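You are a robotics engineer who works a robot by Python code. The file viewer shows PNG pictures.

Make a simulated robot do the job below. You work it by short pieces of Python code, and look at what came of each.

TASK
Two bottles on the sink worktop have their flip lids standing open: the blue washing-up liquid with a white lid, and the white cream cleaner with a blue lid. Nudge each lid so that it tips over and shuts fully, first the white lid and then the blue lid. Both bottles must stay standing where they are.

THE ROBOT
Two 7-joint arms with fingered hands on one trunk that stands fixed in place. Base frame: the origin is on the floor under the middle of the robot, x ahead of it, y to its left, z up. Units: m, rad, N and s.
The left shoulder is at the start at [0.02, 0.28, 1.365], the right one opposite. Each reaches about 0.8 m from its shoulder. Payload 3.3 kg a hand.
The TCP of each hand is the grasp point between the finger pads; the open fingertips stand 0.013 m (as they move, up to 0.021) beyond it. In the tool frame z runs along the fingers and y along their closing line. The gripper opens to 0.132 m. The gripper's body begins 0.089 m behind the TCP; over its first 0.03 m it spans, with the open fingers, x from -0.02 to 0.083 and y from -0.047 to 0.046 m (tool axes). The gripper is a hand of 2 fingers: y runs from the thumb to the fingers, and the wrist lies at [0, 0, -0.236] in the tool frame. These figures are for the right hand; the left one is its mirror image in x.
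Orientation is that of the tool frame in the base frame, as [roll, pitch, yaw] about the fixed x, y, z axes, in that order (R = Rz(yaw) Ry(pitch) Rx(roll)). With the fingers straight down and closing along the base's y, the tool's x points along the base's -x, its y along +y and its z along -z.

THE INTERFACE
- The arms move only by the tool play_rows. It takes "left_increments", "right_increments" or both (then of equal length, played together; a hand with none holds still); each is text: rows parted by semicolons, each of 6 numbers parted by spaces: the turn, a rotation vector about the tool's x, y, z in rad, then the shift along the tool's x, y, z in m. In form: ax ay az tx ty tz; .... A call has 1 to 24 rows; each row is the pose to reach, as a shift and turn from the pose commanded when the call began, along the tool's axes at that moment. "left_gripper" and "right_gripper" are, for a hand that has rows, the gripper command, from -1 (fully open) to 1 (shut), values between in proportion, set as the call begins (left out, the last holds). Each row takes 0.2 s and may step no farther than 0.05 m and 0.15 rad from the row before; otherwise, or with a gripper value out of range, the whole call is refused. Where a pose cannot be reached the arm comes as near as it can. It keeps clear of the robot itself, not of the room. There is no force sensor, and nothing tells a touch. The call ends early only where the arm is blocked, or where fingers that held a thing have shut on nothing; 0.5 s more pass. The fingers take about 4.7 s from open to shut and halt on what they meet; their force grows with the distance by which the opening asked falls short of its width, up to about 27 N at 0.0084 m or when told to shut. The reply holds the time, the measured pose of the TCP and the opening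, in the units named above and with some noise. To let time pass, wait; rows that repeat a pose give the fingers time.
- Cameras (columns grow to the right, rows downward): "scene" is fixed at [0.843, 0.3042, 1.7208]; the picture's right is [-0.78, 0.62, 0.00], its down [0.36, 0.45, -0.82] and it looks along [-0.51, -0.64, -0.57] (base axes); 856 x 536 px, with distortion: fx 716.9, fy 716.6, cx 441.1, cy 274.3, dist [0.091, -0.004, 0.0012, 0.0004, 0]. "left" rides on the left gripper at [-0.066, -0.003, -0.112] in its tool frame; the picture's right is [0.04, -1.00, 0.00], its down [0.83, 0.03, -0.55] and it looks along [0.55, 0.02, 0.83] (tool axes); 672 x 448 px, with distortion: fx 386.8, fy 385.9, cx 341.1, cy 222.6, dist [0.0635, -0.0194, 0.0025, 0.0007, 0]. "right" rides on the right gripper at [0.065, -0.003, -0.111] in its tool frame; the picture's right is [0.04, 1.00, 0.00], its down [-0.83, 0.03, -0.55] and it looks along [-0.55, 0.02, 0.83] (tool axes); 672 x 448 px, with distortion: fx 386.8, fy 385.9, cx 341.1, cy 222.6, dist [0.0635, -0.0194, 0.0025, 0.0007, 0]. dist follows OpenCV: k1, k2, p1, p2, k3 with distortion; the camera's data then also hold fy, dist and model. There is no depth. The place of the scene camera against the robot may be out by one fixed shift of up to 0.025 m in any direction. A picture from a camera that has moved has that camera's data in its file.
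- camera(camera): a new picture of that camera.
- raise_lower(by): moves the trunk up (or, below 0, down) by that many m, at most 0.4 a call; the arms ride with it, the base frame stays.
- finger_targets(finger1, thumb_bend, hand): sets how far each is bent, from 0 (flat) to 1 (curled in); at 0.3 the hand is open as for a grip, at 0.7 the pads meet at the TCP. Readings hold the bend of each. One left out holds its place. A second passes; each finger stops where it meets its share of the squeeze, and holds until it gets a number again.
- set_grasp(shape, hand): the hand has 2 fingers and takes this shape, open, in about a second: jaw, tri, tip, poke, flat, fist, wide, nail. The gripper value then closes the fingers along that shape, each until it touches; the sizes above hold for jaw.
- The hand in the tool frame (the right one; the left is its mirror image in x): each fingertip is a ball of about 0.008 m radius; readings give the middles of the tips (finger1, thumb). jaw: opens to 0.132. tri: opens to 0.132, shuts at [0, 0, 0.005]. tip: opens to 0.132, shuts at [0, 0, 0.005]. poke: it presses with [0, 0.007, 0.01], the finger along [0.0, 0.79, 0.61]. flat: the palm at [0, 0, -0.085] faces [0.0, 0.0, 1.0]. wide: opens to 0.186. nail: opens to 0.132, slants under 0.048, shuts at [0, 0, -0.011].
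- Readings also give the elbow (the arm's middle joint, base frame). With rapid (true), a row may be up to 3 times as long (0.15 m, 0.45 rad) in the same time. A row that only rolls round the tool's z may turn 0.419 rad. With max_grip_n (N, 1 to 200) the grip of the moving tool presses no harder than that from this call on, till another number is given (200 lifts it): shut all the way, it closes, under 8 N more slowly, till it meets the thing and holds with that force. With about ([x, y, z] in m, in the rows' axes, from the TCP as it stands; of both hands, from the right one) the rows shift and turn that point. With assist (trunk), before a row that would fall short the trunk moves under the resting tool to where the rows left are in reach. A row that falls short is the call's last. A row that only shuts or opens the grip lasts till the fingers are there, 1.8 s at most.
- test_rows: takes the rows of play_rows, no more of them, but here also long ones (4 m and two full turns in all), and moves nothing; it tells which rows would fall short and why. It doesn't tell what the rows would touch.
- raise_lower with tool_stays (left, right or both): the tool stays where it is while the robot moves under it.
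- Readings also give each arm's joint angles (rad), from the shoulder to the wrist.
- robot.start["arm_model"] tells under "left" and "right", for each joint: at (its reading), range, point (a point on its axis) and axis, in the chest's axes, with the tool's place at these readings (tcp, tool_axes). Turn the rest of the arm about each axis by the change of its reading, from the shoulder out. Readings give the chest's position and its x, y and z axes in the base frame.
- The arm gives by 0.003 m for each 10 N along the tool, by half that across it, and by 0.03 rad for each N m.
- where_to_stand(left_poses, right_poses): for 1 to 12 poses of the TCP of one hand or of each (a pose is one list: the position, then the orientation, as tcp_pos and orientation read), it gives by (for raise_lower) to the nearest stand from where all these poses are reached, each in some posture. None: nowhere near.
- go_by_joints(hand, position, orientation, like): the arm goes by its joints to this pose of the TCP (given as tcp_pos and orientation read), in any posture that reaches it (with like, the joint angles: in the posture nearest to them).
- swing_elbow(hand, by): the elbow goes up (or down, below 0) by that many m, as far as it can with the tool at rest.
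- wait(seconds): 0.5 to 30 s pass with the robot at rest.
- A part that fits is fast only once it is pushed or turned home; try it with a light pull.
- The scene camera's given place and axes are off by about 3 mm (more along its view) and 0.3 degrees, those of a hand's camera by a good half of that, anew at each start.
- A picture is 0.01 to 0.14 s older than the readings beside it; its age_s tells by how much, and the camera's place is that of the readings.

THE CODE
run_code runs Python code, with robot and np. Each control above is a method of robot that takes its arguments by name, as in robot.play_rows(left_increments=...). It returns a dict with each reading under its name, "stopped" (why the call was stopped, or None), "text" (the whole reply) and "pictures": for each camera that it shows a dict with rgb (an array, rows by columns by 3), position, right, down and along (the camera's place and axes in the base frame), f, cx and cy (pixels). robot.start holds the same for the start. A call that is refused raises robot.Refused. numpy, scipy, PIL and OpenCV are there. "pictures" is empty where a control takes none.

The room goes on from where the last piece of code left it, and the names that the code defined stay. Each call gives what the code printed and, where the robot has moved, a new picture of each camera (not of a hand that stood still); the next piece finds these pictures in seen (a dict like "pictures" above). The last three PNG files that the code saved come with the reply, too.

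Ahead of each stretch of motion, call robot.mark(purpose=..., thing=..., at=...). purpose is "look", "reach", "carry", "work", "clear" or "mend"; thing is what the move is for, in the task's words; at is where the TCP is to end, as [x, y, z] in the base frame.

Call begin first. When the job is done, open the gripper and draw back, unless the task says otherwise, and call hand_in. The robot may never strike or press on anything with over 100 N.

Request:
begin()

```text
The code runs in /workdir/runs/start0.
time: 0.0
left_tcp_pos: [0.2832, -0.0043, 1.4655]
left_orientation: [3.14, -0.003, -3.142]
left_gripper_width: 0.132
left_shape: jaw
left_bend: [0.3, 0.3]
left_fingertips: [[-0.0003, 0.0738, 0.0051], [0.0001, -0.0752, 0.0042]]
left_joint angles: [2.946, -0.295, -2.349, 1.049, -0.335, 1.752, -1.068]
left_elbow: [0.0951, 0.1761, 1.6289]
right_tcp_pos: [0.3822, -0.4369, 1.285]
right_orientation: [3.141, 0.0, -3.142]
right_gripper_width: 0.1321
right_shape: jaw
right_bend: [0.3, 0.3]
right_fingertips: [[-0.0003, 0.0744, 0.0052], [0.0001, -0.0736, 0.0056]]
right_joint angles: [-0.48, 2.555, 0.454, 1.47, -1.375, 0.855, 0.464]
right_elbow: [0.1602, -0.4267, 1.5726]
trunk travel left (down, up): [-0.646, 0.115]
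chest position: [0.0037, -0.002, 1.3626]
chest axes: [[1.0, 0.0, -0.0049], [0.0, 1.0, 0.002], [0.0049, -0.002, 1.0]]
at 0 s; pictures: scene, right, left
```

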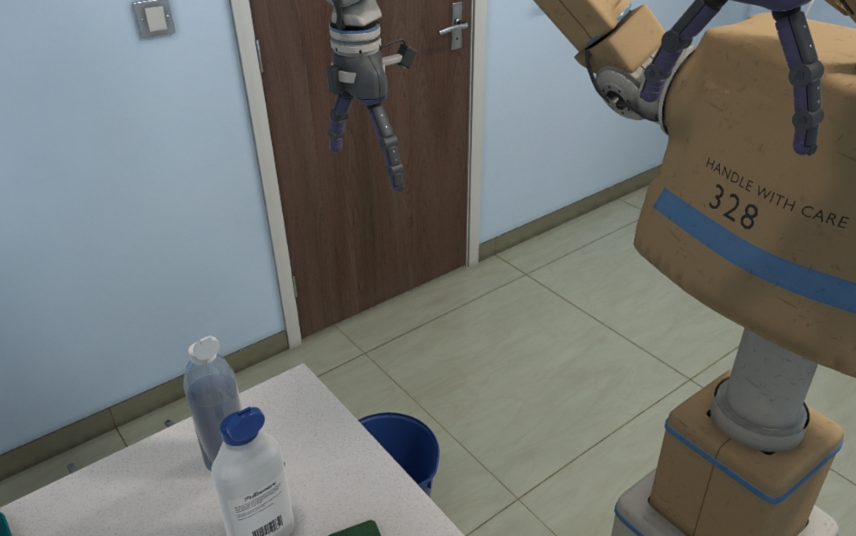

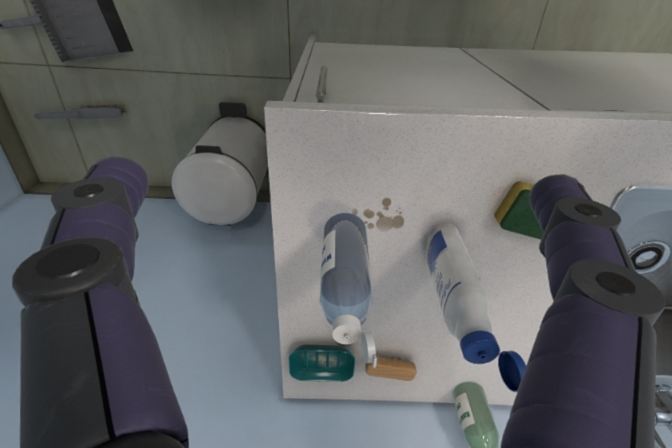

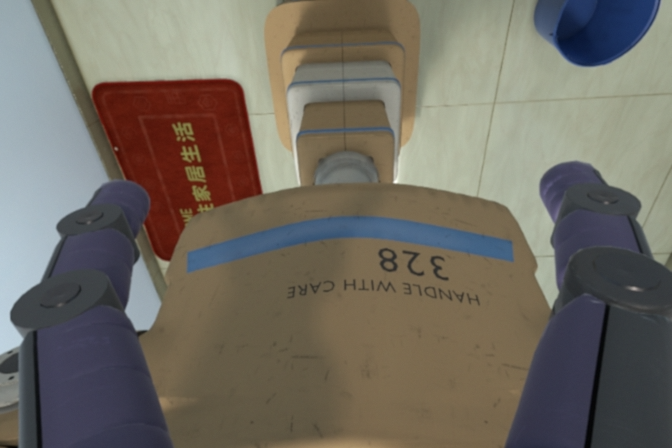

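```python
from PIL import Image
import cv2
S=robot.start
print(S.keys())
for k,p in S['pictures'].items():
    print(k,{a:b for a,b in p.items() if a!='rgb'})
print(S['arm_model'])
def crop(p,box,s,name):
    im=Image.fromarray(p['rgb']).crop(box)
    im=im.resize((im.width*s,im.height*s),Image.BICUBIC); im.save(name)
crop(S['pictures']['scene'],(160,320,320,480),6,'a.png')
crop(S['pictures']['right'],(300,290,540,410),5,'b.png')
```

```text
dict_keys(['stopped', 'text', 'time', 'left_tcp_pos', 'left_orientation', 'left_gripper_width', 'left_shape', 'left_bend', 'left_fingertips', 'left_joint angles', 'left_elbow', 'right_tcp_pos', 'right_orientation', 'right_gripper_width', 'right_shape', 'right_bend', 'right_fingertips', 'right_joint angles', 'right_elbow', 'trunk travel left (down, up)', 'chest position', 'chest axes', 'pictures', 'arm_model'])
scene {'position': array([0.843 , 0.3042, 1.7208]), 'right': array([-0.7846,  0.62  ,  0.    ]), 'down': array([ 0.3556,  0.4501, -0.8191]), 'along': array([-0.5078, -0.6427, -0.5736]), 'f': 716.9, 'cx': 441.1, 'cy': 274.3, 'fy': 716.6, 'dist': array([ 0.091 , -0.004 ,  0.0012,  0.0004,  0.    ]), 'model': 'radial', 'age_s': 0.108}
right {'position': array([ 0.3172, -0.4387,  1.3965]), 'right': array([-0.0407,  0.9992,  0.0032]), 'down': array([0.8338, 0.0322, 0.5511]), 'along': array([ 0.5506,  0.025 , -0.8344]), 'f': 386.8, 'cx': 341.1, 'cy': 222.6, 'fy': 385.9, 'dist': array([ 0.0635, -0.0194,  0.0025,  0.0007,  0.    ]), 'model': 'radial', 'age_s': 0.107}
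left {'position': array([ 0.352 , -0.0071,  1.5756]), 'right': array([-0.0394, -0.9993, -0.0015]), 'down': array([-0.8316,  0.032 ,  0.5545]), 'along': array([-0.554 ,  0.023 , -0.8322]), 'f': 386.8, 'cx': 341.1, 'cy': 222.6, 'fy': 385.9, 'dist': array([ 0.0635, -0.0194,  0.0025,  0.0007,  0.    ]), 'model': 'radial', 'age_s': 0.126}
{'left': {'at': [2.94594, -0.29479, -2.34904, 1.04824, -0.33493, 1.75318, -1.06797], 'range': [[-1.15192, 2.96706], [-0.40143, 2.56563], [-2.56563, 2.56563], [0.03491, 2.51327], [-1.46608, 1.46608], [-2.00713, 2.00713], [-3.00197, 3.00197]], 'point': [[0.0163, 0.2169, 0.0005], [0.0163, 0.2829, 0.0004], [0.0323, 0.2577, 0.0825], [0.0881, 0.1796, 0.2645], [0.213, 0.0366, 0.3275], [0.2739, 0.0031, 0.3408], [0.2742, 0.0029, 0.2858]], 'axis': [[0.0, -1.0, 0.002], [-0.9814, 0.0004, 0.1918], [-0.1835, 0.2886, -0.9397], [0.738, 0.6719, 0.0623], [0.1651, -0.0903, -0.9821], [0.4819, 0.8762, 0.0005], [-0.0063, 0.003, 1.0]], 'slides': [False, False, False, False, False, False, False], 'tcp': [0.2754, 0.0024, 0.1044], 'tool_axes': [[-1.0, 0.0001, -0.0063], [0.0001, 1.0, -0.003], [0.0063, -0.003, -1.0]]}, 'right': {'at': [-0.47997, 2.55586, 0.45448, 1.46974, -1.37602, 0.85451, 0.46408], 'range': [[-1.15192, 2.96706], [-0.40143, 2.56563], [-2.56563, 2.56563], [0.03491, 2.51327], [-1.46608, 1.46608], [-2.00713, 2.00713], [-3.00197, 3.00197]], 'point': [[0.0163, -0.2114, 0.0014], [0.0163, -0.2775, 0.0015], [0.0497, -0.3257, 0.0663], [0.1535, -0.4277, 0.2118], [0.3485, -0.3833, 0.209], [0.3727, -0.4311, 0.1628], [0.373, -0.4313, 0.1078]], 'axis': [[0.0, -1.0, 0.002], [-0.8882, 0.0009, 0.4594], [0.3828, -0.5514, 0.7413], [-0.1618, 0.75, 0.6414], [0.2891, -0.5854, 0.7574], [0.8943, 0.4474, 0.0044], [0.0061, -0.0024, -1.0]], 'slides': [False, False, False, False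, False, False, False], 'tcp': [0.3741, -0.4317, -0.0735], 'tool_axes': [[-1.0, 0.0003, -0.0061], [0.0003, 1.0, -0.0024], [0.0061, -0.0024, -1.0]]}}
at 0 s; pictures: a.png, b.png
```

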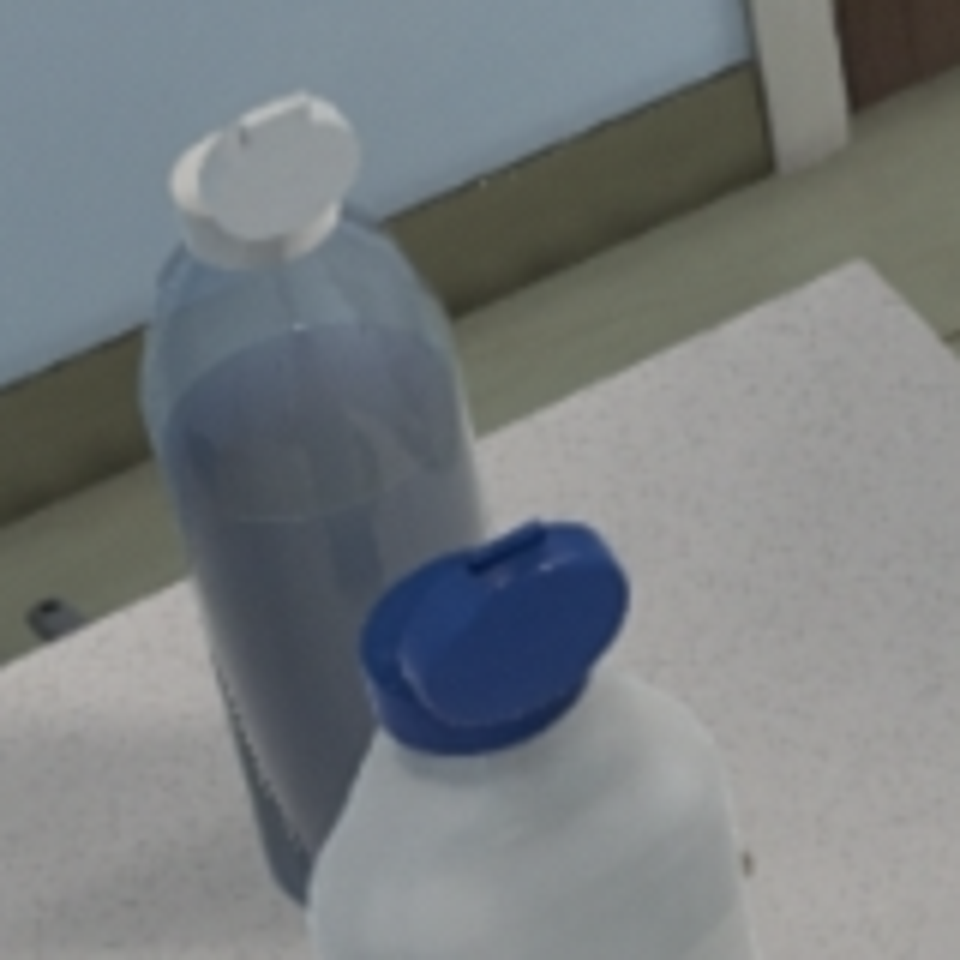

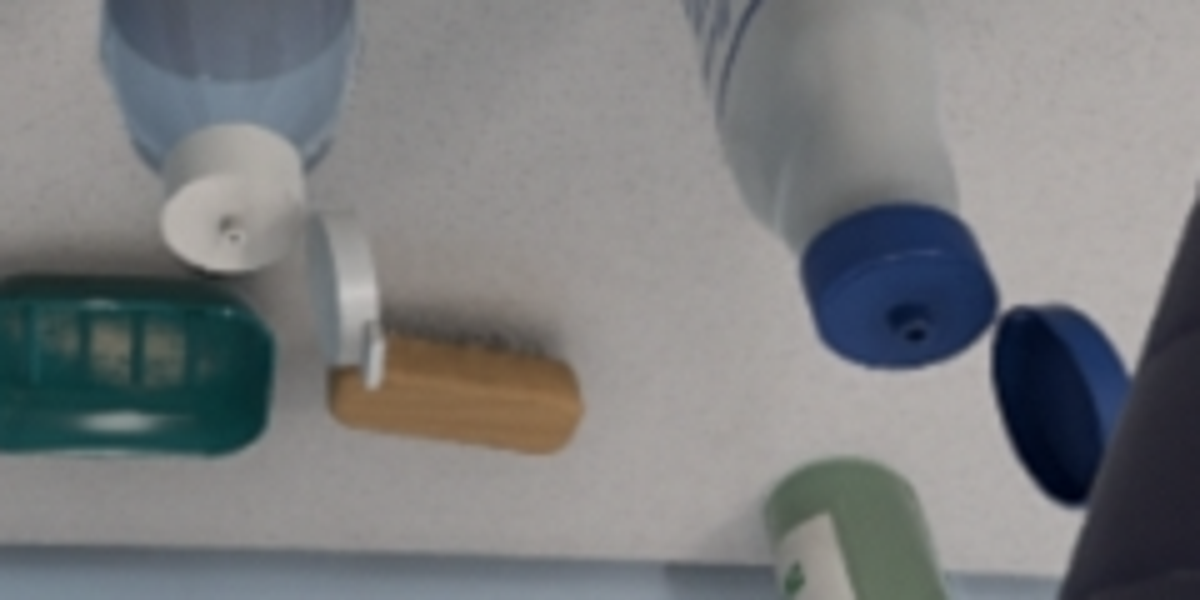

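```python
def grab(cam,n=6):
    ps=[robot.camera(camera=cam)['pictures'][cam] for _ in range(n)]
    p=dict(ps[-1]); p['rgb']=np.clip(np.mean([q['rgb'].astype(float) for q in ps],0),0,255).round().astype(np.uint8)
    for k in ('position','right','down','along'): p[k]=np.mean([q[k] for q in ps],0)
    return p
def Kof(p): return np.array([[p['f'],0,p['cx']],[0,p['fy'],p['cy']],[0,0,1.]])
def Rof(p): return np.array([p['right'],p['down'],p['along']])
def ray(p,uv):
    x=cv2.undistortPoints(np.array([[uv]],float),Kof(p),np.array(p['dist'],float))[0,0]
    d=Rof(p).T@np.array([x[0],x[1],1]); return np.array(p['position']),d/np.linalg.norm(d)
def proj(p,X):
    X=np.atleast_2d(X); Xc=(X-p['position'])@Rof(p).T
    return cv2.projectPoints(Xc,np.zeros(3),np.zeros(3),Kof(p),np.array(p['dist'],float))[0][:,0]
def tri(obs):
    A=np.zeros((3,3));b=np.zeros(3)
    for p,uv in obs:
        o,d=ray(p,uv);M=np.eye(3)-np.outer(d,d);A+=M;b+=M@o
    X=np.linalg.solve(A,b)
    return X,[ (proj(p,X)[0]-uv).round(1) for p,uv in obs]
def onz(p,uv,z):
    o,d=ray(p,uv); return o+d*(z-o[2])/d[2]
def crop(p,box,s,name,gamma=1.0):
    a=(255*(p['rgb']/255.)**gamma).astype(np.uint8)
    im=Image.fromarray(a).crop(box)
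    im=im.resize((im.width*s,im.height*s),Image.LANCZOS); im.save(name)
sc0=grab('scene');r0=grab('right')
crop(sc0,(175,325,275,455),8,'a.png',0.8)
crop(r0,(320,305,400,375),12,'b.png',0.9)
crop(r0,(450,320,540,400),11,'c.png',0.6)
print(r0['position'],r0['along'])
print(tri([(sc0,(160+275/6-.5,320+115/6-.5)),(r0,(300+373/5-.5,290+357/5-.5))]))
print(tri([(sc0,(303,363)),(r0,(266,103))]))
```

```text
[ 0.3172 -0.4387  1.3965] [ 0.5506  0.025  -0.8344]
(array([ 0.6468878 , -0.39552408,  1.15240387]), [array([4.2, 2.6]), array([-3.7,  4.9])])
(array([ 0.46620965, -0.52811054,  0.91917861]), [array([4.3, 1.2]), array([-3.8,  4.7])])
at 0 s; pictures: a.png, b.png, c.png
```

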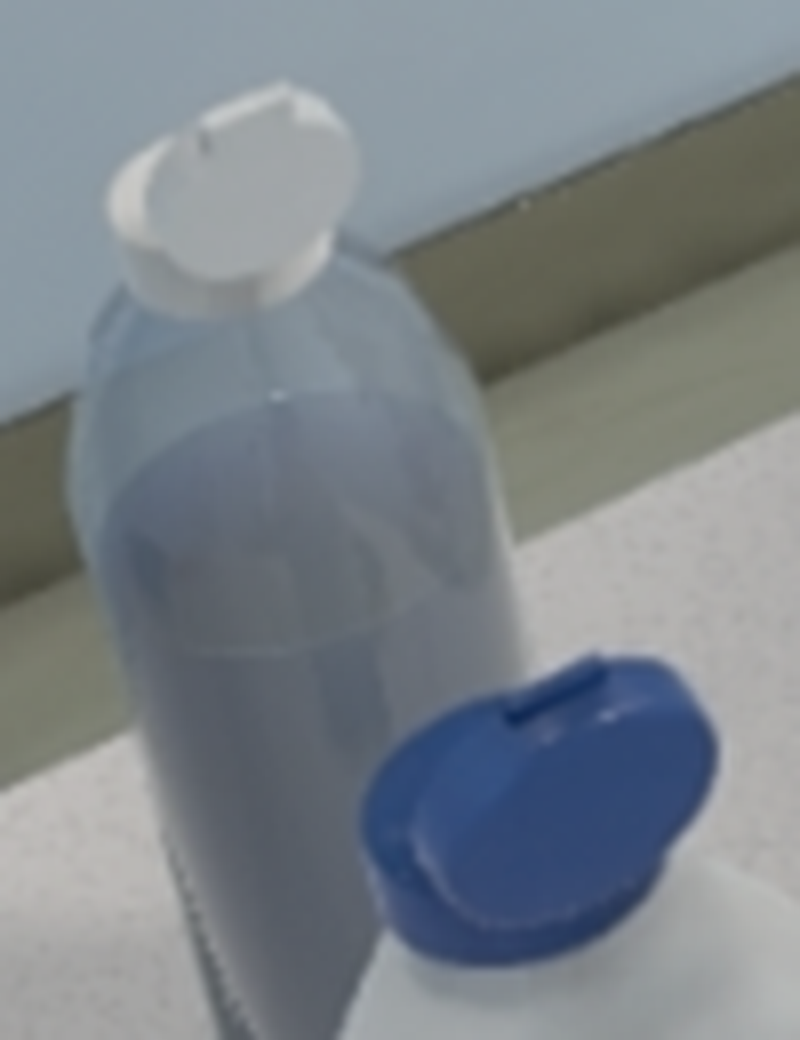

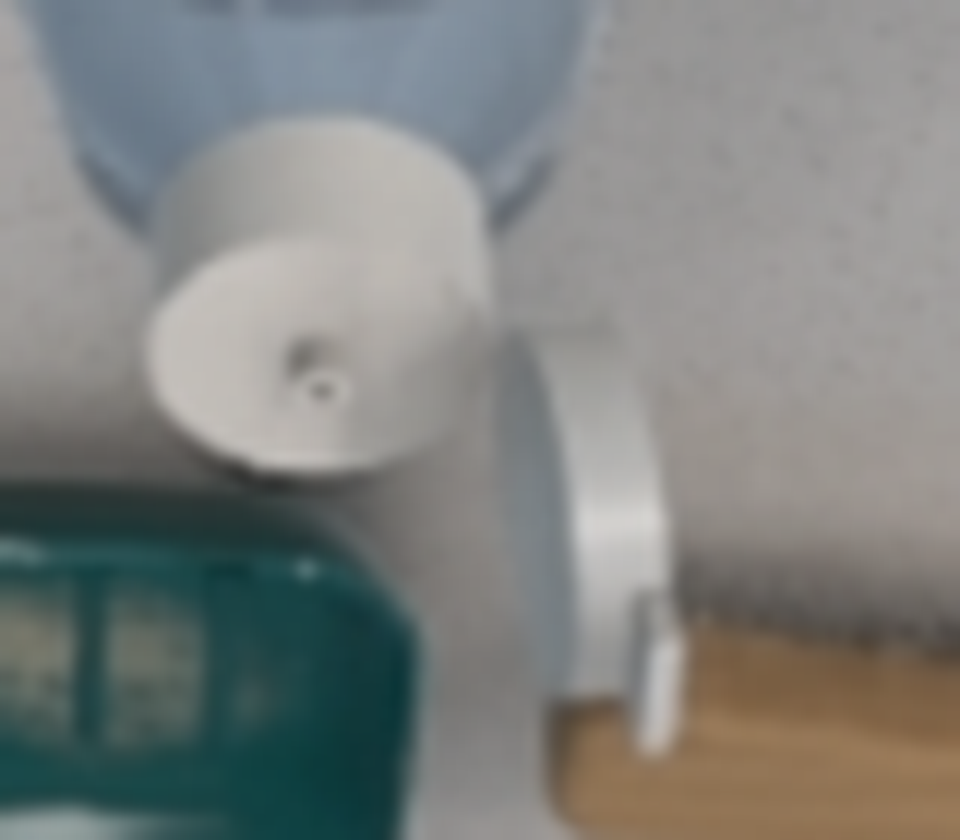

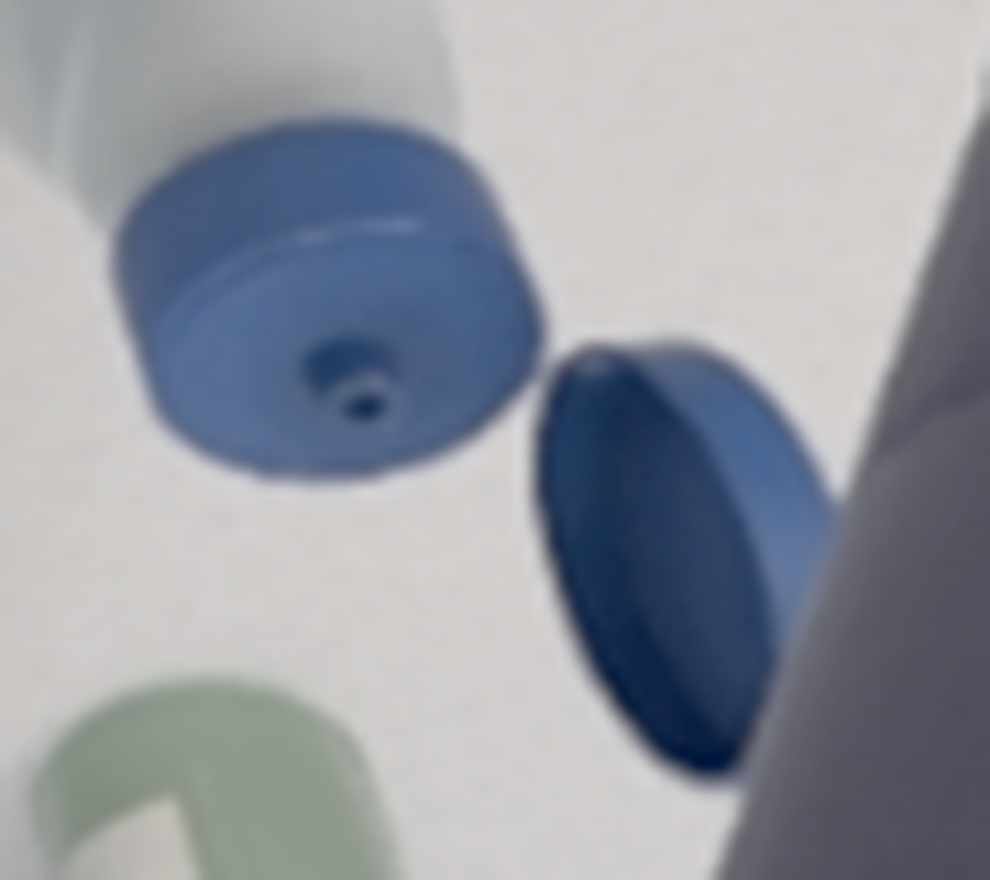

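```python
from scipy.spatial.transform import Rotation as Rot
def pose(r,h='right'): return np.array(r[h+'_tcp_pos']),Rot.from_euler('xyz',r[h+'_orientation']).as_matrix()
tips=[]
for h in('right','left'):
    t,R=pose(S,h)
    for f in S[h+'_fingertips']: tips.append(t+R@np.array(f))
tips=np.array(tips);print(tips,proj(sc0,tips))
from PIL import ImageDraw
def cropd(p,box,s,name,pts=(),lines=(),gamma=1.0,circ=()):
    a=(255*(p['rgb']/255.)**gamma).astype(np.uint8)
    im=Image.fromarray(a).crop(box); im=im.resize((im.width*s,im.height*s),Image.LANCZOS)
    d=ImageDraw.Draw(im)
    T=lambda uv:((uv[0]-box[0]+.5)*s,(uv[1]-box[1]+.5)*s)
    for uv in pts:
        x,y=T(uv); d.ellipse([x-2,y-2,x+2,y+2],fill='red')
    for L in lines: d.line([T(uv) for uv in L],fill=(255,60,0),width=1)
    for uv,r in circ:
        x,y=T(uv); d.ellipse([x-r*s,y-r*s,x+r*s,y+r*s],outline='red')
    im.save(name)
cs=[(uv,716.9*0.008/((X-sc0['position'])@sc0['along'])) for uv,X in zip(proj(sc0,tips),tips)]
cropd(sc0,(315,115,425,205),9,'a.png',circ=cs,gamma=.6)
cropd(sc0,(620,60,840,180),6,'b.png',circ=cs,gamma=.6)
```

```text
[[ 0.38253031 -0.36249706  1.27984409]
 [ 0.38207002 -0.51049662  1.27935638]
 [ 0.28351512  0.06950791  1.46051667]
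 [ 0.28305641 -0.07949316  1.46118056]] [[400.27477857 193.86317471]
 [338.97760444 154.06677674]
 [810.24466385 159.65242297]
 [656.22906149 104.54976121]]
at 0 s; pictures: a.png, b.png
```

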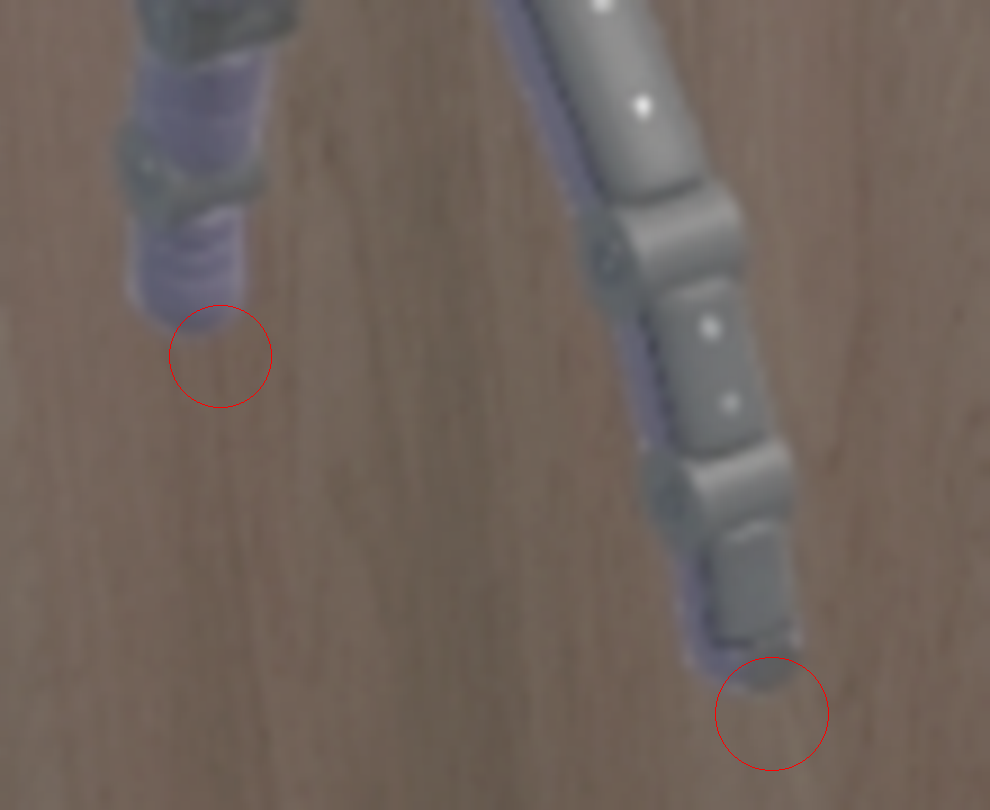

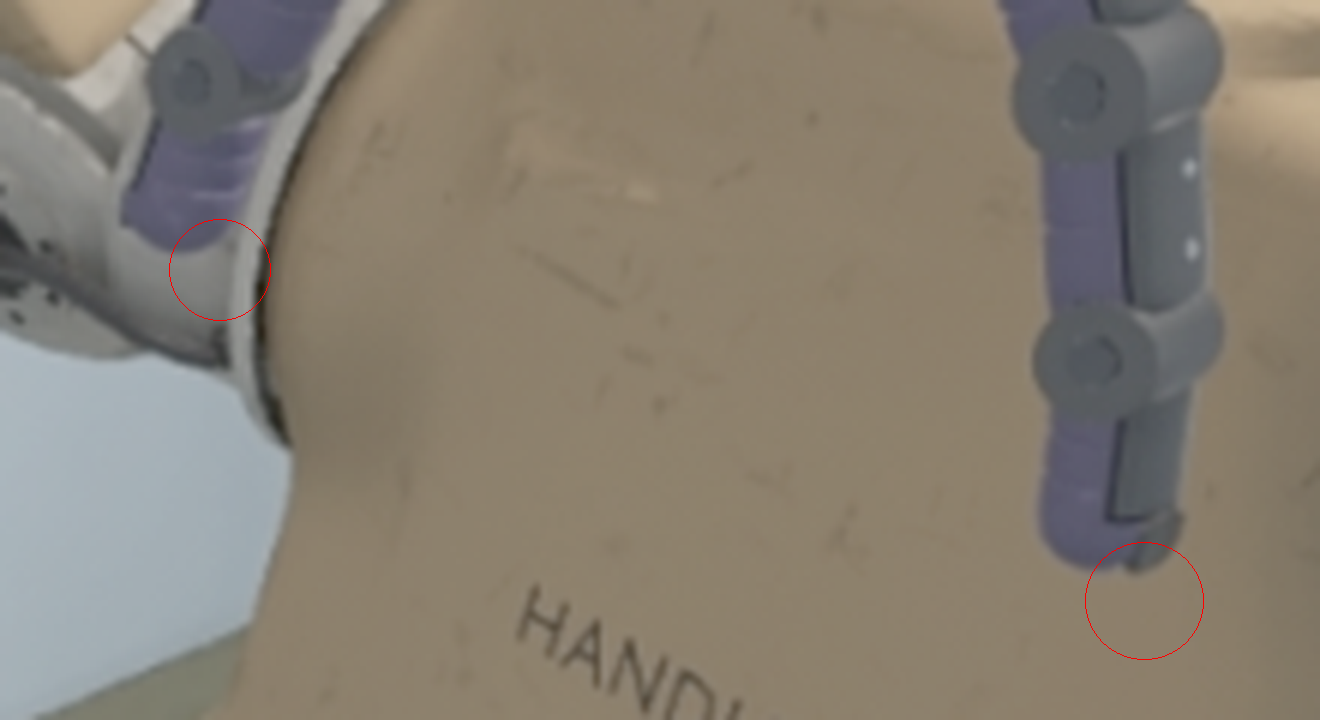

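```python
from scipy.optimize import least_squares
tobs=np.array([(397.3,185.3),(335.6,145.7),(803.2,144.5),(650,92.8)])
def U(box,s,x,y): return (box[0]+x/s-.5,box[1]+y/s-.5)
cropd(sc0,(280,345,400,536),6,'a.png'); cropd(r0,(250,85,310,130),12,'b.png')
def adj(p,x):
    q=dict(p);q['position']=p['position']+x[:3];R=Rot.from_rotvec(x[3:6]).as_matrix()
    for k in('right','down','along'):q[k]=R@p[k]
    return q
pairs=[(U((175,325),8,203,130),U((320,305),12,655,752)),(U((175,325),8,288,87),U((320,305),12,662,632)),((303,363),(266,103))]
def res(x):
    q=adj(sc0,x); r=list((proj(q,tips)-tobs).ravel()/0.8)+list(x[:3]/0.015)+list(x[3:]/0.004)
    for a,b in pairs:
        o1,d1=ray(q,a);o2,d2=ray(r0,b);n=np.cross(d1,d2);r.append((o1-o2)@n/np.linalg.norm(n)/0.003)
    return np.array(r)
f=least_squares(res,np.zeros(6),x_scale=.01,diff_step=None);print(f.x,f.fun.round(2))
sc=adj(sc0,f.x); scx=f.x
for a,b in pairs: print(tri([(sc,a),(r0,b)]))
```

```text
[ 0.00302728  0.0094206  -0.00976896 -0.00023894  0.00231555 -0.00101154] [-1.08 -0.71 -0.14  0.22 -0.38  0.66  0.78 -0.58  0.2   0.63 -0.65 -0.06
  0.58 -0.25  0.04  0.52  1.98]
(array([ 0.65741541, -0.3906015 ,  1.14612475]), [array([0., 0.]), array([-0.1,  0.1])])
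(array([ 0.64312538, -0.39164329,  1.14587061]), [array([0.5, 0.3]), array([-0.5,  0.7])])
(array([ 0.46674981, -0.52755254,  0.90578926]), [array([1.7, 0.5]), array([-1.5,  1.9])])
at 0 s; pictures: a.png, b.png
```

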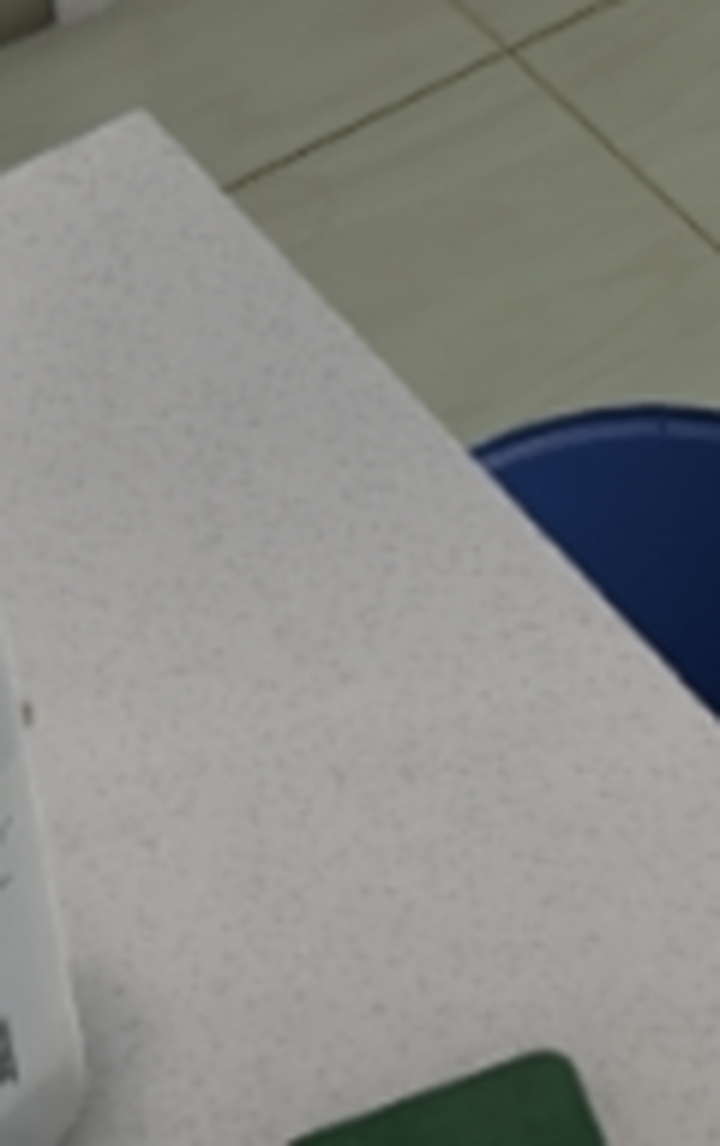

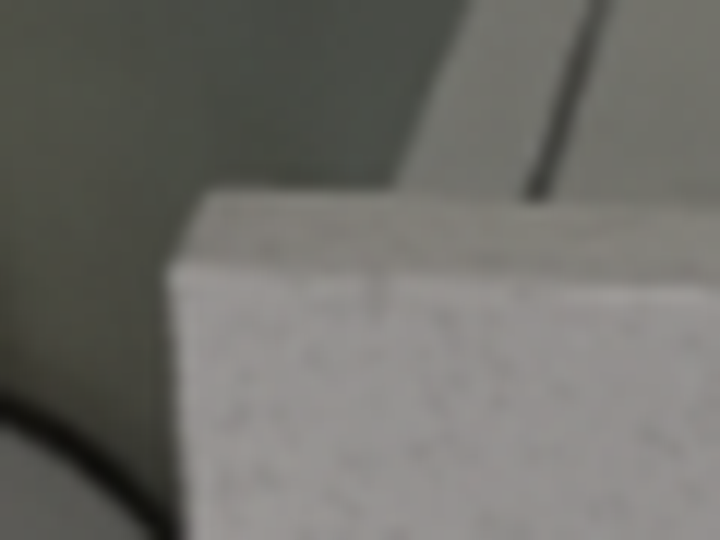

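```python
pairs[2]=((303.3,362.5),(263.5,106.8))
f=least_squares(res,np.zeros(6),x_scale=.01);print(f.x,f.fun.round(2))
sc=adj(sc0,f.x); scx=f.x
for a,b in pairs: print(tri([(sc,a),(r0,b)]))
ang=np.linspace(0,2*np.pi,181)
def model(m):
    cx,cy,zt,r,h,t,psi,th,g,e=m
    c=np.array([cx,cy,zt]);u=np.array([np.cos(psi),np.sin(psi),0]);w=np.array([-np.sin(psi),np.cos(psi),0]);z=np.array([0,0,1.])
    H=c+u*(r+g)+z*e
    a=-u*np.cos(th)+z*np.sin(th); n=u*np.sin(th)+z*np.cos(th)
    circ=lambda C,p,q:C+r*(np.outer(np.cos(ang),p)+np.outer(np.sin(ang),q))
    L=H+a*(r+g)-n*e
    return dict(top=circ(c,u,w),bot=circ(c-z*h,u,w),rim=circ(L,a,w),lid=circ(L+n*t,a,w)),dict(H=H,a=a,n=n,u=u,w=w,c=c,L=L)
def dist_curve(P,uv):
    A=P[:-1];B=P[1:];d=B-A;t=np.clip(((uv-A)*d).sum(1)/(d*d).sum(1),0,1)
    return np.linalg.norm(A+d*t[:,None]-uv,axis=1).min()
bw=((320,305),12);bs=((175,325),8);bb=((450,320),11)
obsW=[(r0,'top',bw,[(146,355),(170,295),(230,255),(300,240),(175,420),(240,460),(320,474),(400,457),(465,405)]),
(r0,'bot',bw,[(200,160),(260,124),(330,114),(400,126),(460,168),(482,210)]),
(r0,'rim',bw,[(535,345),(560,430),(575,530),(578,640),(497,400),(505,510),(530,620)]),
(r0,'lid',bw,[(615,335),(645,410),(668,520),(672,580)]),
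(sc,'lid',bs,[(150,215),(165,250),(215,282),(280,268),(335,222),(358,170),(340,128),(180,165)]),
(sc,'top',bs,[(108,205),(125,168),(165,142),(135,240)]),
(sc,'bot',bs,[(140,300),(200,321),(260,313),(310,282)])]
obsB=[(r0,'top',bb,[(150,365),(195,295),(260,255),(330,234),(410,228),(490,250),(545,320),(505,400),(420,462),(320,482),(220,465),(165,420)]),
(r0,'bot',bb,[(115,250),(160,185),(240,135),(330,118),(420,128),(480,175)]),
(r0,'rim',bb,[(590,345),(545,385),(535,470),(560,590),(610,700),(670,765),(715,782),(775,660),(745,530),(700,425),(645,365)]),
(r0,'lid',bb,[(690,340),(760,385),(820,475)]),
(sc,'lid',bs,[(440,880),(470,918),(520,930),(590,908),(660,860),(705,800),(717,750),(690,718),(620,715),(550,738),(480,795)]),
(sc,'rim',bs,[(412,830),(430,775),(640,655),(680,675)]),
(sc,'top',bs,[(361,820),(385,765),(430,722),(480,698)]),
(sc,'bot',bs,[(400,940),(470,967),(550,957),(620,920),(660,875)])]
def fit(obs,m0):
    m0=np.array(m0)
    def rs(m):
        C,_=model(m);r=[]
        for p,k,b,pts in obs:
            P=proj(p,C[k])
            r+=[dist_curve(P,np.array(U(b[0],b[1],*q))) for q in pts]
        return np.array(r+[(m[8]-.001)/.003,m[9]/.003])
    f=least_squares(rs,m0,x_scale=[.001]*6+[.05,.05,.001,.001],loss='soft_l1');print(f.x.round(4),np.degrees(f.x[6:8]),np.sqrt((f.fun**2).mean()));return f.x
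cW=onz(r0,U(*bw,318,357),1.119);cB=onz(r0,U(*bb,345,355),1.10);print(cW,cB)
mW=fit(obsW,[*cW,.015,.016,.008,np.pi/2,1.85,.001,0])
mB=fit(obsB,[*cB,.019,.016,.009,np.pi/2,1.85,.001,0])
def lines(p,*ms): return [proj(p,c) for m in ms for c in model(m)[0].values()]
cropd(sc,(175,325,275,455),8,'a.png',lines=lines(sc,mW,mB),gamma=.8)
cropd(r0,(320,300,540,400),7,'b.png',lines=lines(r0,mW,mB),gamma=.8)
```

```text
[ 0.00181459  0.00971931 -0.00920767 -0.00073713  0.00054311 -0.00024731] [-0.87 -0.56  0.14  0.39 -0.35  0.58  0.71 -0.64  0.12  0.65 -0.61 -0.18
  0.14 -0.06  0.24  0.71  0.34]
(array([ 0.6575235 , -0.39078947,  1.14633423]), [array([0.2, 0.1]), array([-0.3,  0.3])])
(array([ 0.64323304, -0.39182842,  1.14607659]), [array([0.7, 0.4]), array([-0.7,  0.9])])
(array([ 0.46894697, -0.52892311,  0.908155  ]), [array([0.3, 0.1]), array([-0.3,  0.3])])
[ 0.64129357 -0.41950406  1.119     ] [ 0.68571054 -0.26098536  1.1       ]
[ 6.4990e-01 -4.1910e-01  1.1118e+00  1.5700e-02  1.4000e-02  7.4000e-03
  1.5134e+00  1.6934e+00  1.6000e-03  3.0000e-04] [86.7125158  97.02229813] 0.4878537481302539
[ 6.6990e-01 -2.6920e-01  1.1135e+00  1.9600e-02  1.3200e-02  7.6000e-03
  1.5387e+00  1.7099e+00  1.1000e-03  1.1000e-03] [88.16332919 97.96872985] 0.7206320492969772
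at 0 s; pictures: a.png, b.png
```

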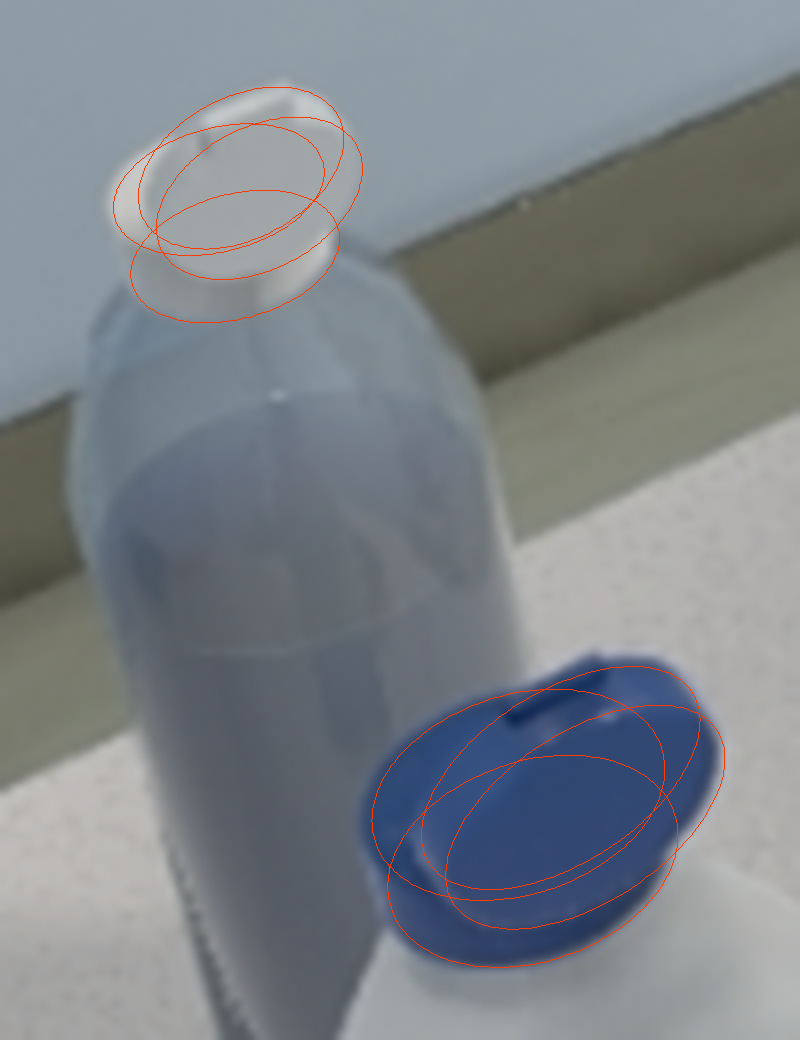

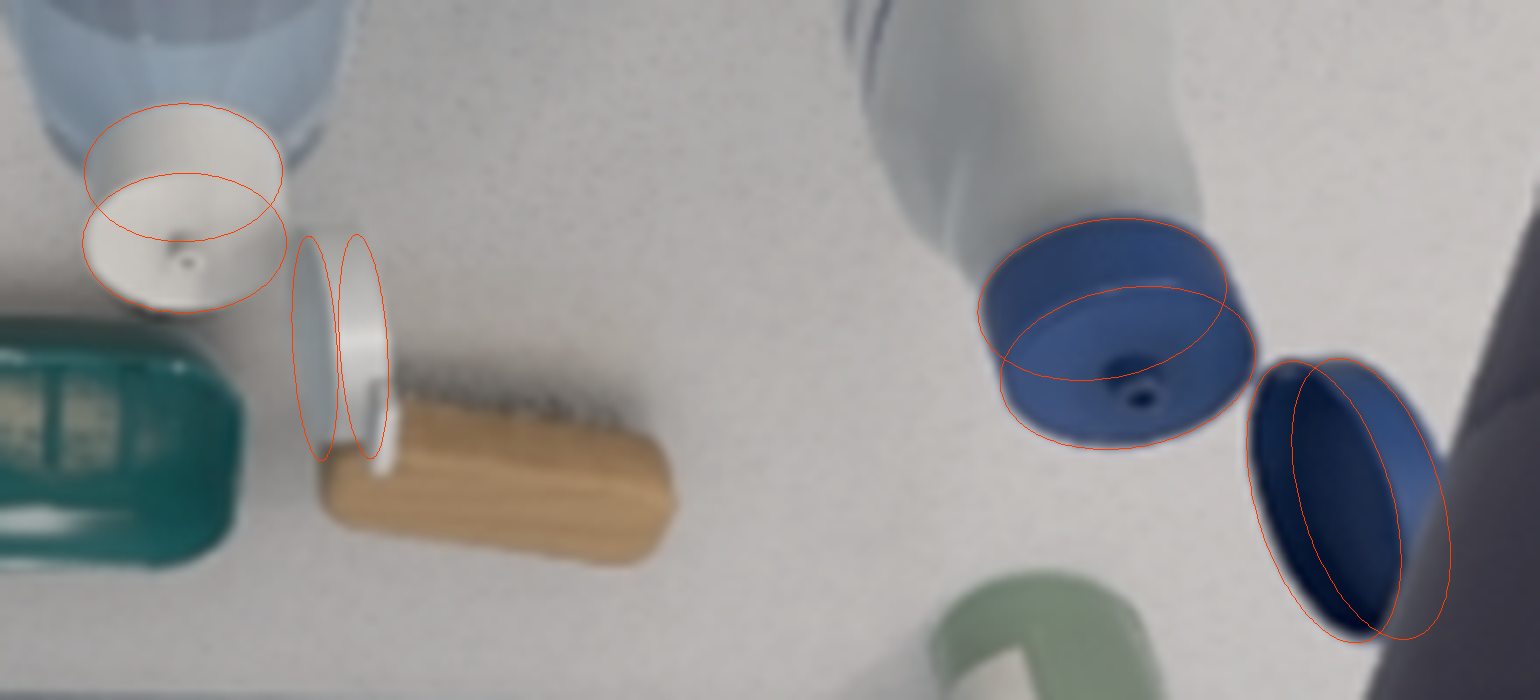

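```python
def Rtilt(deg,yaw=0):
    b=np.radians(deg);z=np.array([np.sin(b),0,-np.cos(b)]);y=np.array([0,1.,0]);return Rot.from_euler('z',yaw).as_matrix()@np.array([np.cross(y,z),y,z]).T
cur=pose(S)
def rows(poses,base=None):
    t0,R0=base or cur
    return '; '.join(' '.join('%.5f'%v for v in [*Rot.from_matrix(R0.T@R).as_rotvec(),*(R0.T@(t-t0))]) for t,R in poses)
def bez(P,s):
    P=[np.array(p,float) for p in P]
    while len(P)>1:P=[a*(1-s)+b*s for a,b in zip(P,P[1:])]
    return P[0]
def path(P,R0,R1,n):
    rv=Rot.from_matrix(R0.T@R1).as_rotvec();out=[]
    for i in range(1,n+1):
        s=i/n;s=s*s*(3-2*s)
        out.append((bez(P,s),R0@Rot.from_rotvec(rv*s).as_matrix()))
    return out
for tilt in (40,45,50,55):
    Rw=Rtilt(tilt)
    P=path([cur[0],(0.56,-0.35,1.24),(0.649,-0.356,1.138)],cur[1],Rw,21)
    P+=[(np.array([0.646,-0.415,1.13]),Rw),(np.array([0.668,-0.20,1.18]),Rw),(np.array([0.667,-0.27,1.13]),Rw)]
    print(tilt,robot.test_rows(right_increments=rows(P))['text'])
```

```text
40 right hand would fall short: row 18, 19, 20, 21, 22, 23, 24 (row 18: joint 1, 2 at its end (1 is at the shoulder); short by 0.012 m and 0.017 rad; another posture of the arm reaches the last pose; with assist the robot looks for a place from which the rows are in reach)
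right fingertips at the last pose, as now bent (base frame): [[0.668, -0.194, 1.127], [0.668, -0.342, 1.127]]
45 right hand would fall short: row 23, 24 (row 23: joint 1, 2 at its end (1 is at the shoulder); short by 0.161 m and 0.0 rad; another posture of the arm reaches the last pose; with assist the robot looks for a place from which the rows are in reach)
right fingertips at the last pose, as now bent (base frame): [[0.668, -0.194, 1.128], [0.668, -0.342, 1.128]]
50 right hand would fall short: row 23, 24 (row 23: joint 1, 2 at its end (1 is at the shoulder); short by 0.143 m and 0.0 rad; another posture of the arm reaches the last pose; with assist the robot looks for a place from which the rows are in reach)
right fingertips at the last pose, as now bent (base frame): [[0.668, -0.194, 1.128], [0.668, -0.342, 1.128]]
55 right hand would fall short: row 23, 24 (row 23: joint 1, 2 at its end (1 is at the shoulder); short by 0.133 m and 0.0 rad; another posture of the arm reaches the last pose; with assist the robot looks for a place from which the rows are in reach)
right fingertips at the last pose, as now bent (base frame): [[0.669, -0.194, 1.128], [0.669, -0.342, 1.128]]
at 0 s; pictures: scene
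```

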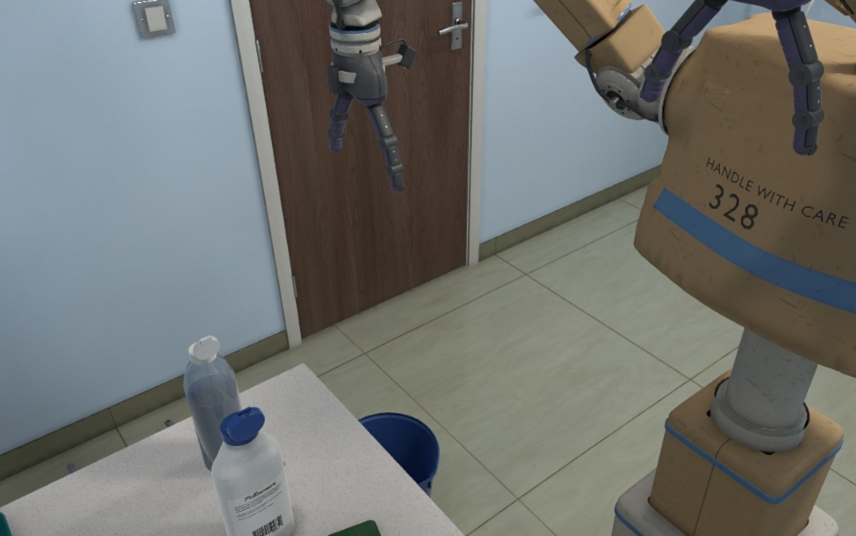

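```python
AM=S['arm_model']['right'];lo,hi=np.array(AM['range']).T
Cp=np.array(S['chest position']);Ca=np.array(S['chest axes']).T
def fk(q,dz=0,full=False):
    R=np.eye(3);t=np.zeros(3);pts=[]
    for i in range(7):
        p=np.array(AM['point'][i]);a=np.array(AM['axis'][i]);pts.append(R@p+t)
        Ri=Rot.from_rotvec(a/np.linalg.norm(a)*(q[i]-AM['at'][i])).as_matrix()
        t=t+R@(p-Ri@p);R=R@Ri
    o=Cp+[0,0,dz]
    T=o+Ca@(R@np.array(AM['tcp'])+t);RR=Ca@R@np.array(AM['tool_axes']).T
    return (T,RR,[o+Ca@p for p in pts]) if full else (T,RR)
q0=np.array(S['right_joint angles']);print(fk(q0,full=True))
def ik(t,R,qs,dz=0,w=1e-3):
    def r(q):
        T,RR=fk(q,dz);return np.r_[T-t,0.3*Rot.from_matrix(R.T@RR).as_rotvec(),w*(q-qs)]
    f=least_squares(r,np.clip(qs,lo+.021,hi-.021),bounds=(lo+.02,hi-.02));return f.x,np.linalg.norm(f.fun[:6])
np.set_printoptions(precision=3,suppress=True,linewidth=160)
for tilt in(45,55,65):
  for yaw in (0,.3,.5):
    for t in ([0.649,-0.356,1.138],[0.668,-0.205,1.14]):
        for qs in (q0,np.array([1.0,.5,-.5,1,0,0,0])):
            q,e=ik(np.array(t),Rtilt(tilt,yaw),qs);print(tilt,yaw,t,q,round(e,4),fk(q,full=True)[2][3])
```

```text
(array([ 0.37740005, -0.43354615,  1.28616675]), array([[-1.00003006e+00,  2.37045177e-05,  1.08945803e-03],
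       [ 4.90925772e-05,  1.00000455e+00,  8.72471945e-04],
       [-1.08870326e-03,  8.70673258e-04, -1.00003452e+00]]), [array([ 0.02000686, -0.2134028 ,  1.36349733]), array([ 0.02000735, -0.279503  ,  1.36346513]), array([ 0.05370752, -0.3278952 ,  1.42796721]), array([ 0.15818615, -0.43034834,  1.57266469]), array([ 0.35319659, -0.38605497,  1.56892615]), array([ 0.37718404, -0.43371943,  1.5224748 ]), array([ 0.37720847, -0.43373945,  1.46747286])])
45 0 [0.649, -0.356, 1.138] [-1.132  2.546  0.654  1.391 -0.422 -0.124  0.865] 0.0113 [ 0.257 -0.429  1.449]
45 0 [0.649, -0.356, 1.138] [ 1.212  0.662 -0.857  1.192 -1.029 -0.657  0.013] 0.0 [ 0.254 -0.442  1.295]
45 0 [0.668, -0.205, 1.14] [-1.132  2.546  0.883  1.627 -0.544 -0.298  0.937] 0.0902 [ 0.257 -0.425  1.454]
45 0 [0.668, -0.205, 1.14] [ 1.228  0.279 -0.814  1.057 -0.968 -0.948  0.016] 0.0 [ 0.295 -0.34   1.285]
45 0.3 [0.649, -0.356, 1.138] [-1.132  2.546  0.475  1.261 -0.114  0.163  0.663] 0.0041 [ 0.256 -0.432  1.446]
45 0.3 [0.649, -0.356, 1.138] [ 1.285  0.719 -0.953  1.045 -1.007 -0.286 -0.281] 0.0 [ 0.249 -0.454  1.313]
45 0.3 [0.668, -0.205, 1.14] [-1.132  2.546  0.805  1.551 -0.365 -0.122  0.68 ] 0.0685 [ 0.257 -0.426  1.453]
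45 0.3 [0.668, -0.205, 1.14] [ 1.304  0.4   -0.965  1.03  -0.978 -0.548 -0.134] 0.0 [ 0.292 -0.371  1.305]
45 0.5 [0.649, -0.356, 1.138] [-1.132  2.546  0.359  1.178  0.085  0.349  0.583] 0.013 [ 0.255 -0.435  1.444]
45 0.5 [0.649, -0.356, 1.138] [ 1.401  0.687 -1.111  0.805 -1.019  0.016 -0.506] 0.0 [ 0.26  -0.444  1.335]
45 0.5 [0.668, -0.205, 1.14] [-1.132  2.546  0.75   1.484 -0.256  0.033  0.526] 0.063 [ 0.257 -0.427  1.451]
45 0.5 [0.668, -0.205, 1.14] [ 1.365  0.421 -1.045  0.902 -0.978 -0.279 -0.318] 0.0 [ 0.293 -0.376  1.321]
55 0 [0.649, -0.356, 1.138] [-1.132  2.546  0.52   1.502 -0.197 -0.356  0.89 ] 0.0052 [ 0.256 -0.431  1.447]
55 0 [0.649, -0.356, 1.138] [ 1.017  0.751 -0.806  1.418 -0.741 -0.711 -0.092] 0.0 [ 0.223 -0.463  1.26 ]
55 0 [0.668, -0.205, 1.14] [-1.132  2.546  0.806  1.695 -0.403 -0.471  0.916] 0.0844 [ 0.257 -0.426  1.453]
55 0 [0.668, -0.205, 1.14] [ 1.058  0.371 -0.844  1.32  -0.626 -1.012 -0.16 ] 0.0 [ 0.272 -0.365  1.242]
55 0.3 [0.649, -0.356, 1.138] [-1.132  2.546  0.286  1.355  0.204 -0.042  0.717] 0.0016 [ 0.254 -0.436  1.443]
55 0.3 [0.649, -0.356, 1.138] [ 1.093  0.828 -0.885  1.265 -0.764 -0.278 -0.297] 0.0 [ 0.217 -0.479  1.281]
55 0.3 [0.668, -0.205, 1.14] [-1.132  2.546  0.706  1.611 -0.174 -0.268  0.67 ] 0.0599 [ 0.257 -0.428  1.45 ]
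55 0.3 [0.668, -0.205, 1.14] [ 1.136  0.509 -0.936  1.279 -0.728 -0.593 -0.208] 0.0 [ 0.268 -0.401  1.266]
55 0.5 [0.649, -0.356, 1.138] [-1.132  2.546  0.173  1.257  0.403  0.159  0.664] 0.0155 [ 0.253 -0.439  1.441]
55 0.5 [0.649, -0.356, 1.138] [ 1.208  0.814 -0.998  1.045 -0.813  0.033 -0.477] 0.0 [ 0.228 -0.475  1.3  ]
55 0.5 [0.668, -0.205, 1.14] [-1.132  2.546  0.637  1.533 -0.037 -0.084  0.537] 0.0547 [ 0.257 -0.429  1.449]
55 0.5 [0.668, -0.205, 1.14] [ 1.199  0.546 -0.994  1.157 -0.761 -0.298 -0.336] 0.0 [ 0.269 -0.41   1.282]
65 0 [0.649, -0.356, 1.138] [-1.132  2.546  0.375  1.598  0.063 -0.573  0.846] 0.0137 [ 0.255 -0.434  1.444]
65 0 [0.649, -0.356, 1.138] [ 0.848  0.802 -0.82   1.536 -0.348 -0.697 -0.285] 0.0 [ 0.195 -0.474  1.234]
65 0 [0.668, -0.205, 1.14] [-1.132  2.546  0.718  1.758 -0.23  -0.639  0.858] 0.0865 [ 0.257 -0.428  1.451]
65 0 [0.668, -0.205, 1.14] [ 0.979  0.453 -1.029  1.445 -0.157 -0.969 -0.355] 0.0 [ 0.254 -0.385  1.223]
65 0.3 [0.649, -0.356, 1.138] [-1.132  2.546  0.146  1.451  0.458 -0.248  0.692] 0.0151 [ 0.252 -0.44   1.441]
65 0.3 [0.649, -0.356, 1.138] [ 0.916  0.884 -0.848  1.375 -0.48  -0.229 -0.367] 0.0 [ 0.191 -0.491  1.256]
65 0.3 [0.668, -0.205, 1.14] [-1.132  2.546  0.599  1.668  0.037 -0.408  0.627] 0.0627 [ 0.256 -0.43   1.448]
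65 0.3 [0.668, -0.205, 1.14] [ 0.984  0.571 -0.945  1.408 -0.402 -0.57  -0.365] 0.0 [ 0.243 -0.418  1.234]
65 0.5 [0.649, -0.356, 1.138] [-1.132  2.546  0.048  1.345  0.627 -0.036  0.661] 0.0303 [ 0.251 -0.442  1.44 ]
65 0.5 [0.649, -0.356, 1.138] [ 1.035  0.879 -0.941  1.157 -0.568  0.107 -0.484] 0.0 [ 0.203 -0.489  1.274]
65 0.5 [0.668, -0.205, 1.14] [-1.132  2.546  0.521  1.584  0.187 -0.205  0.519] 0.059 [ 0.256 -0.431  1.447]
65 0.5 [0.668, -0.205, 1.14] [ 1.046  0.613 -0.968  1.282 -0.503 -0.259 -0.421] 0.0 [ 0.246 -0.428  1.251]
at 0 s; pictures: none, as the robot has not moved
```

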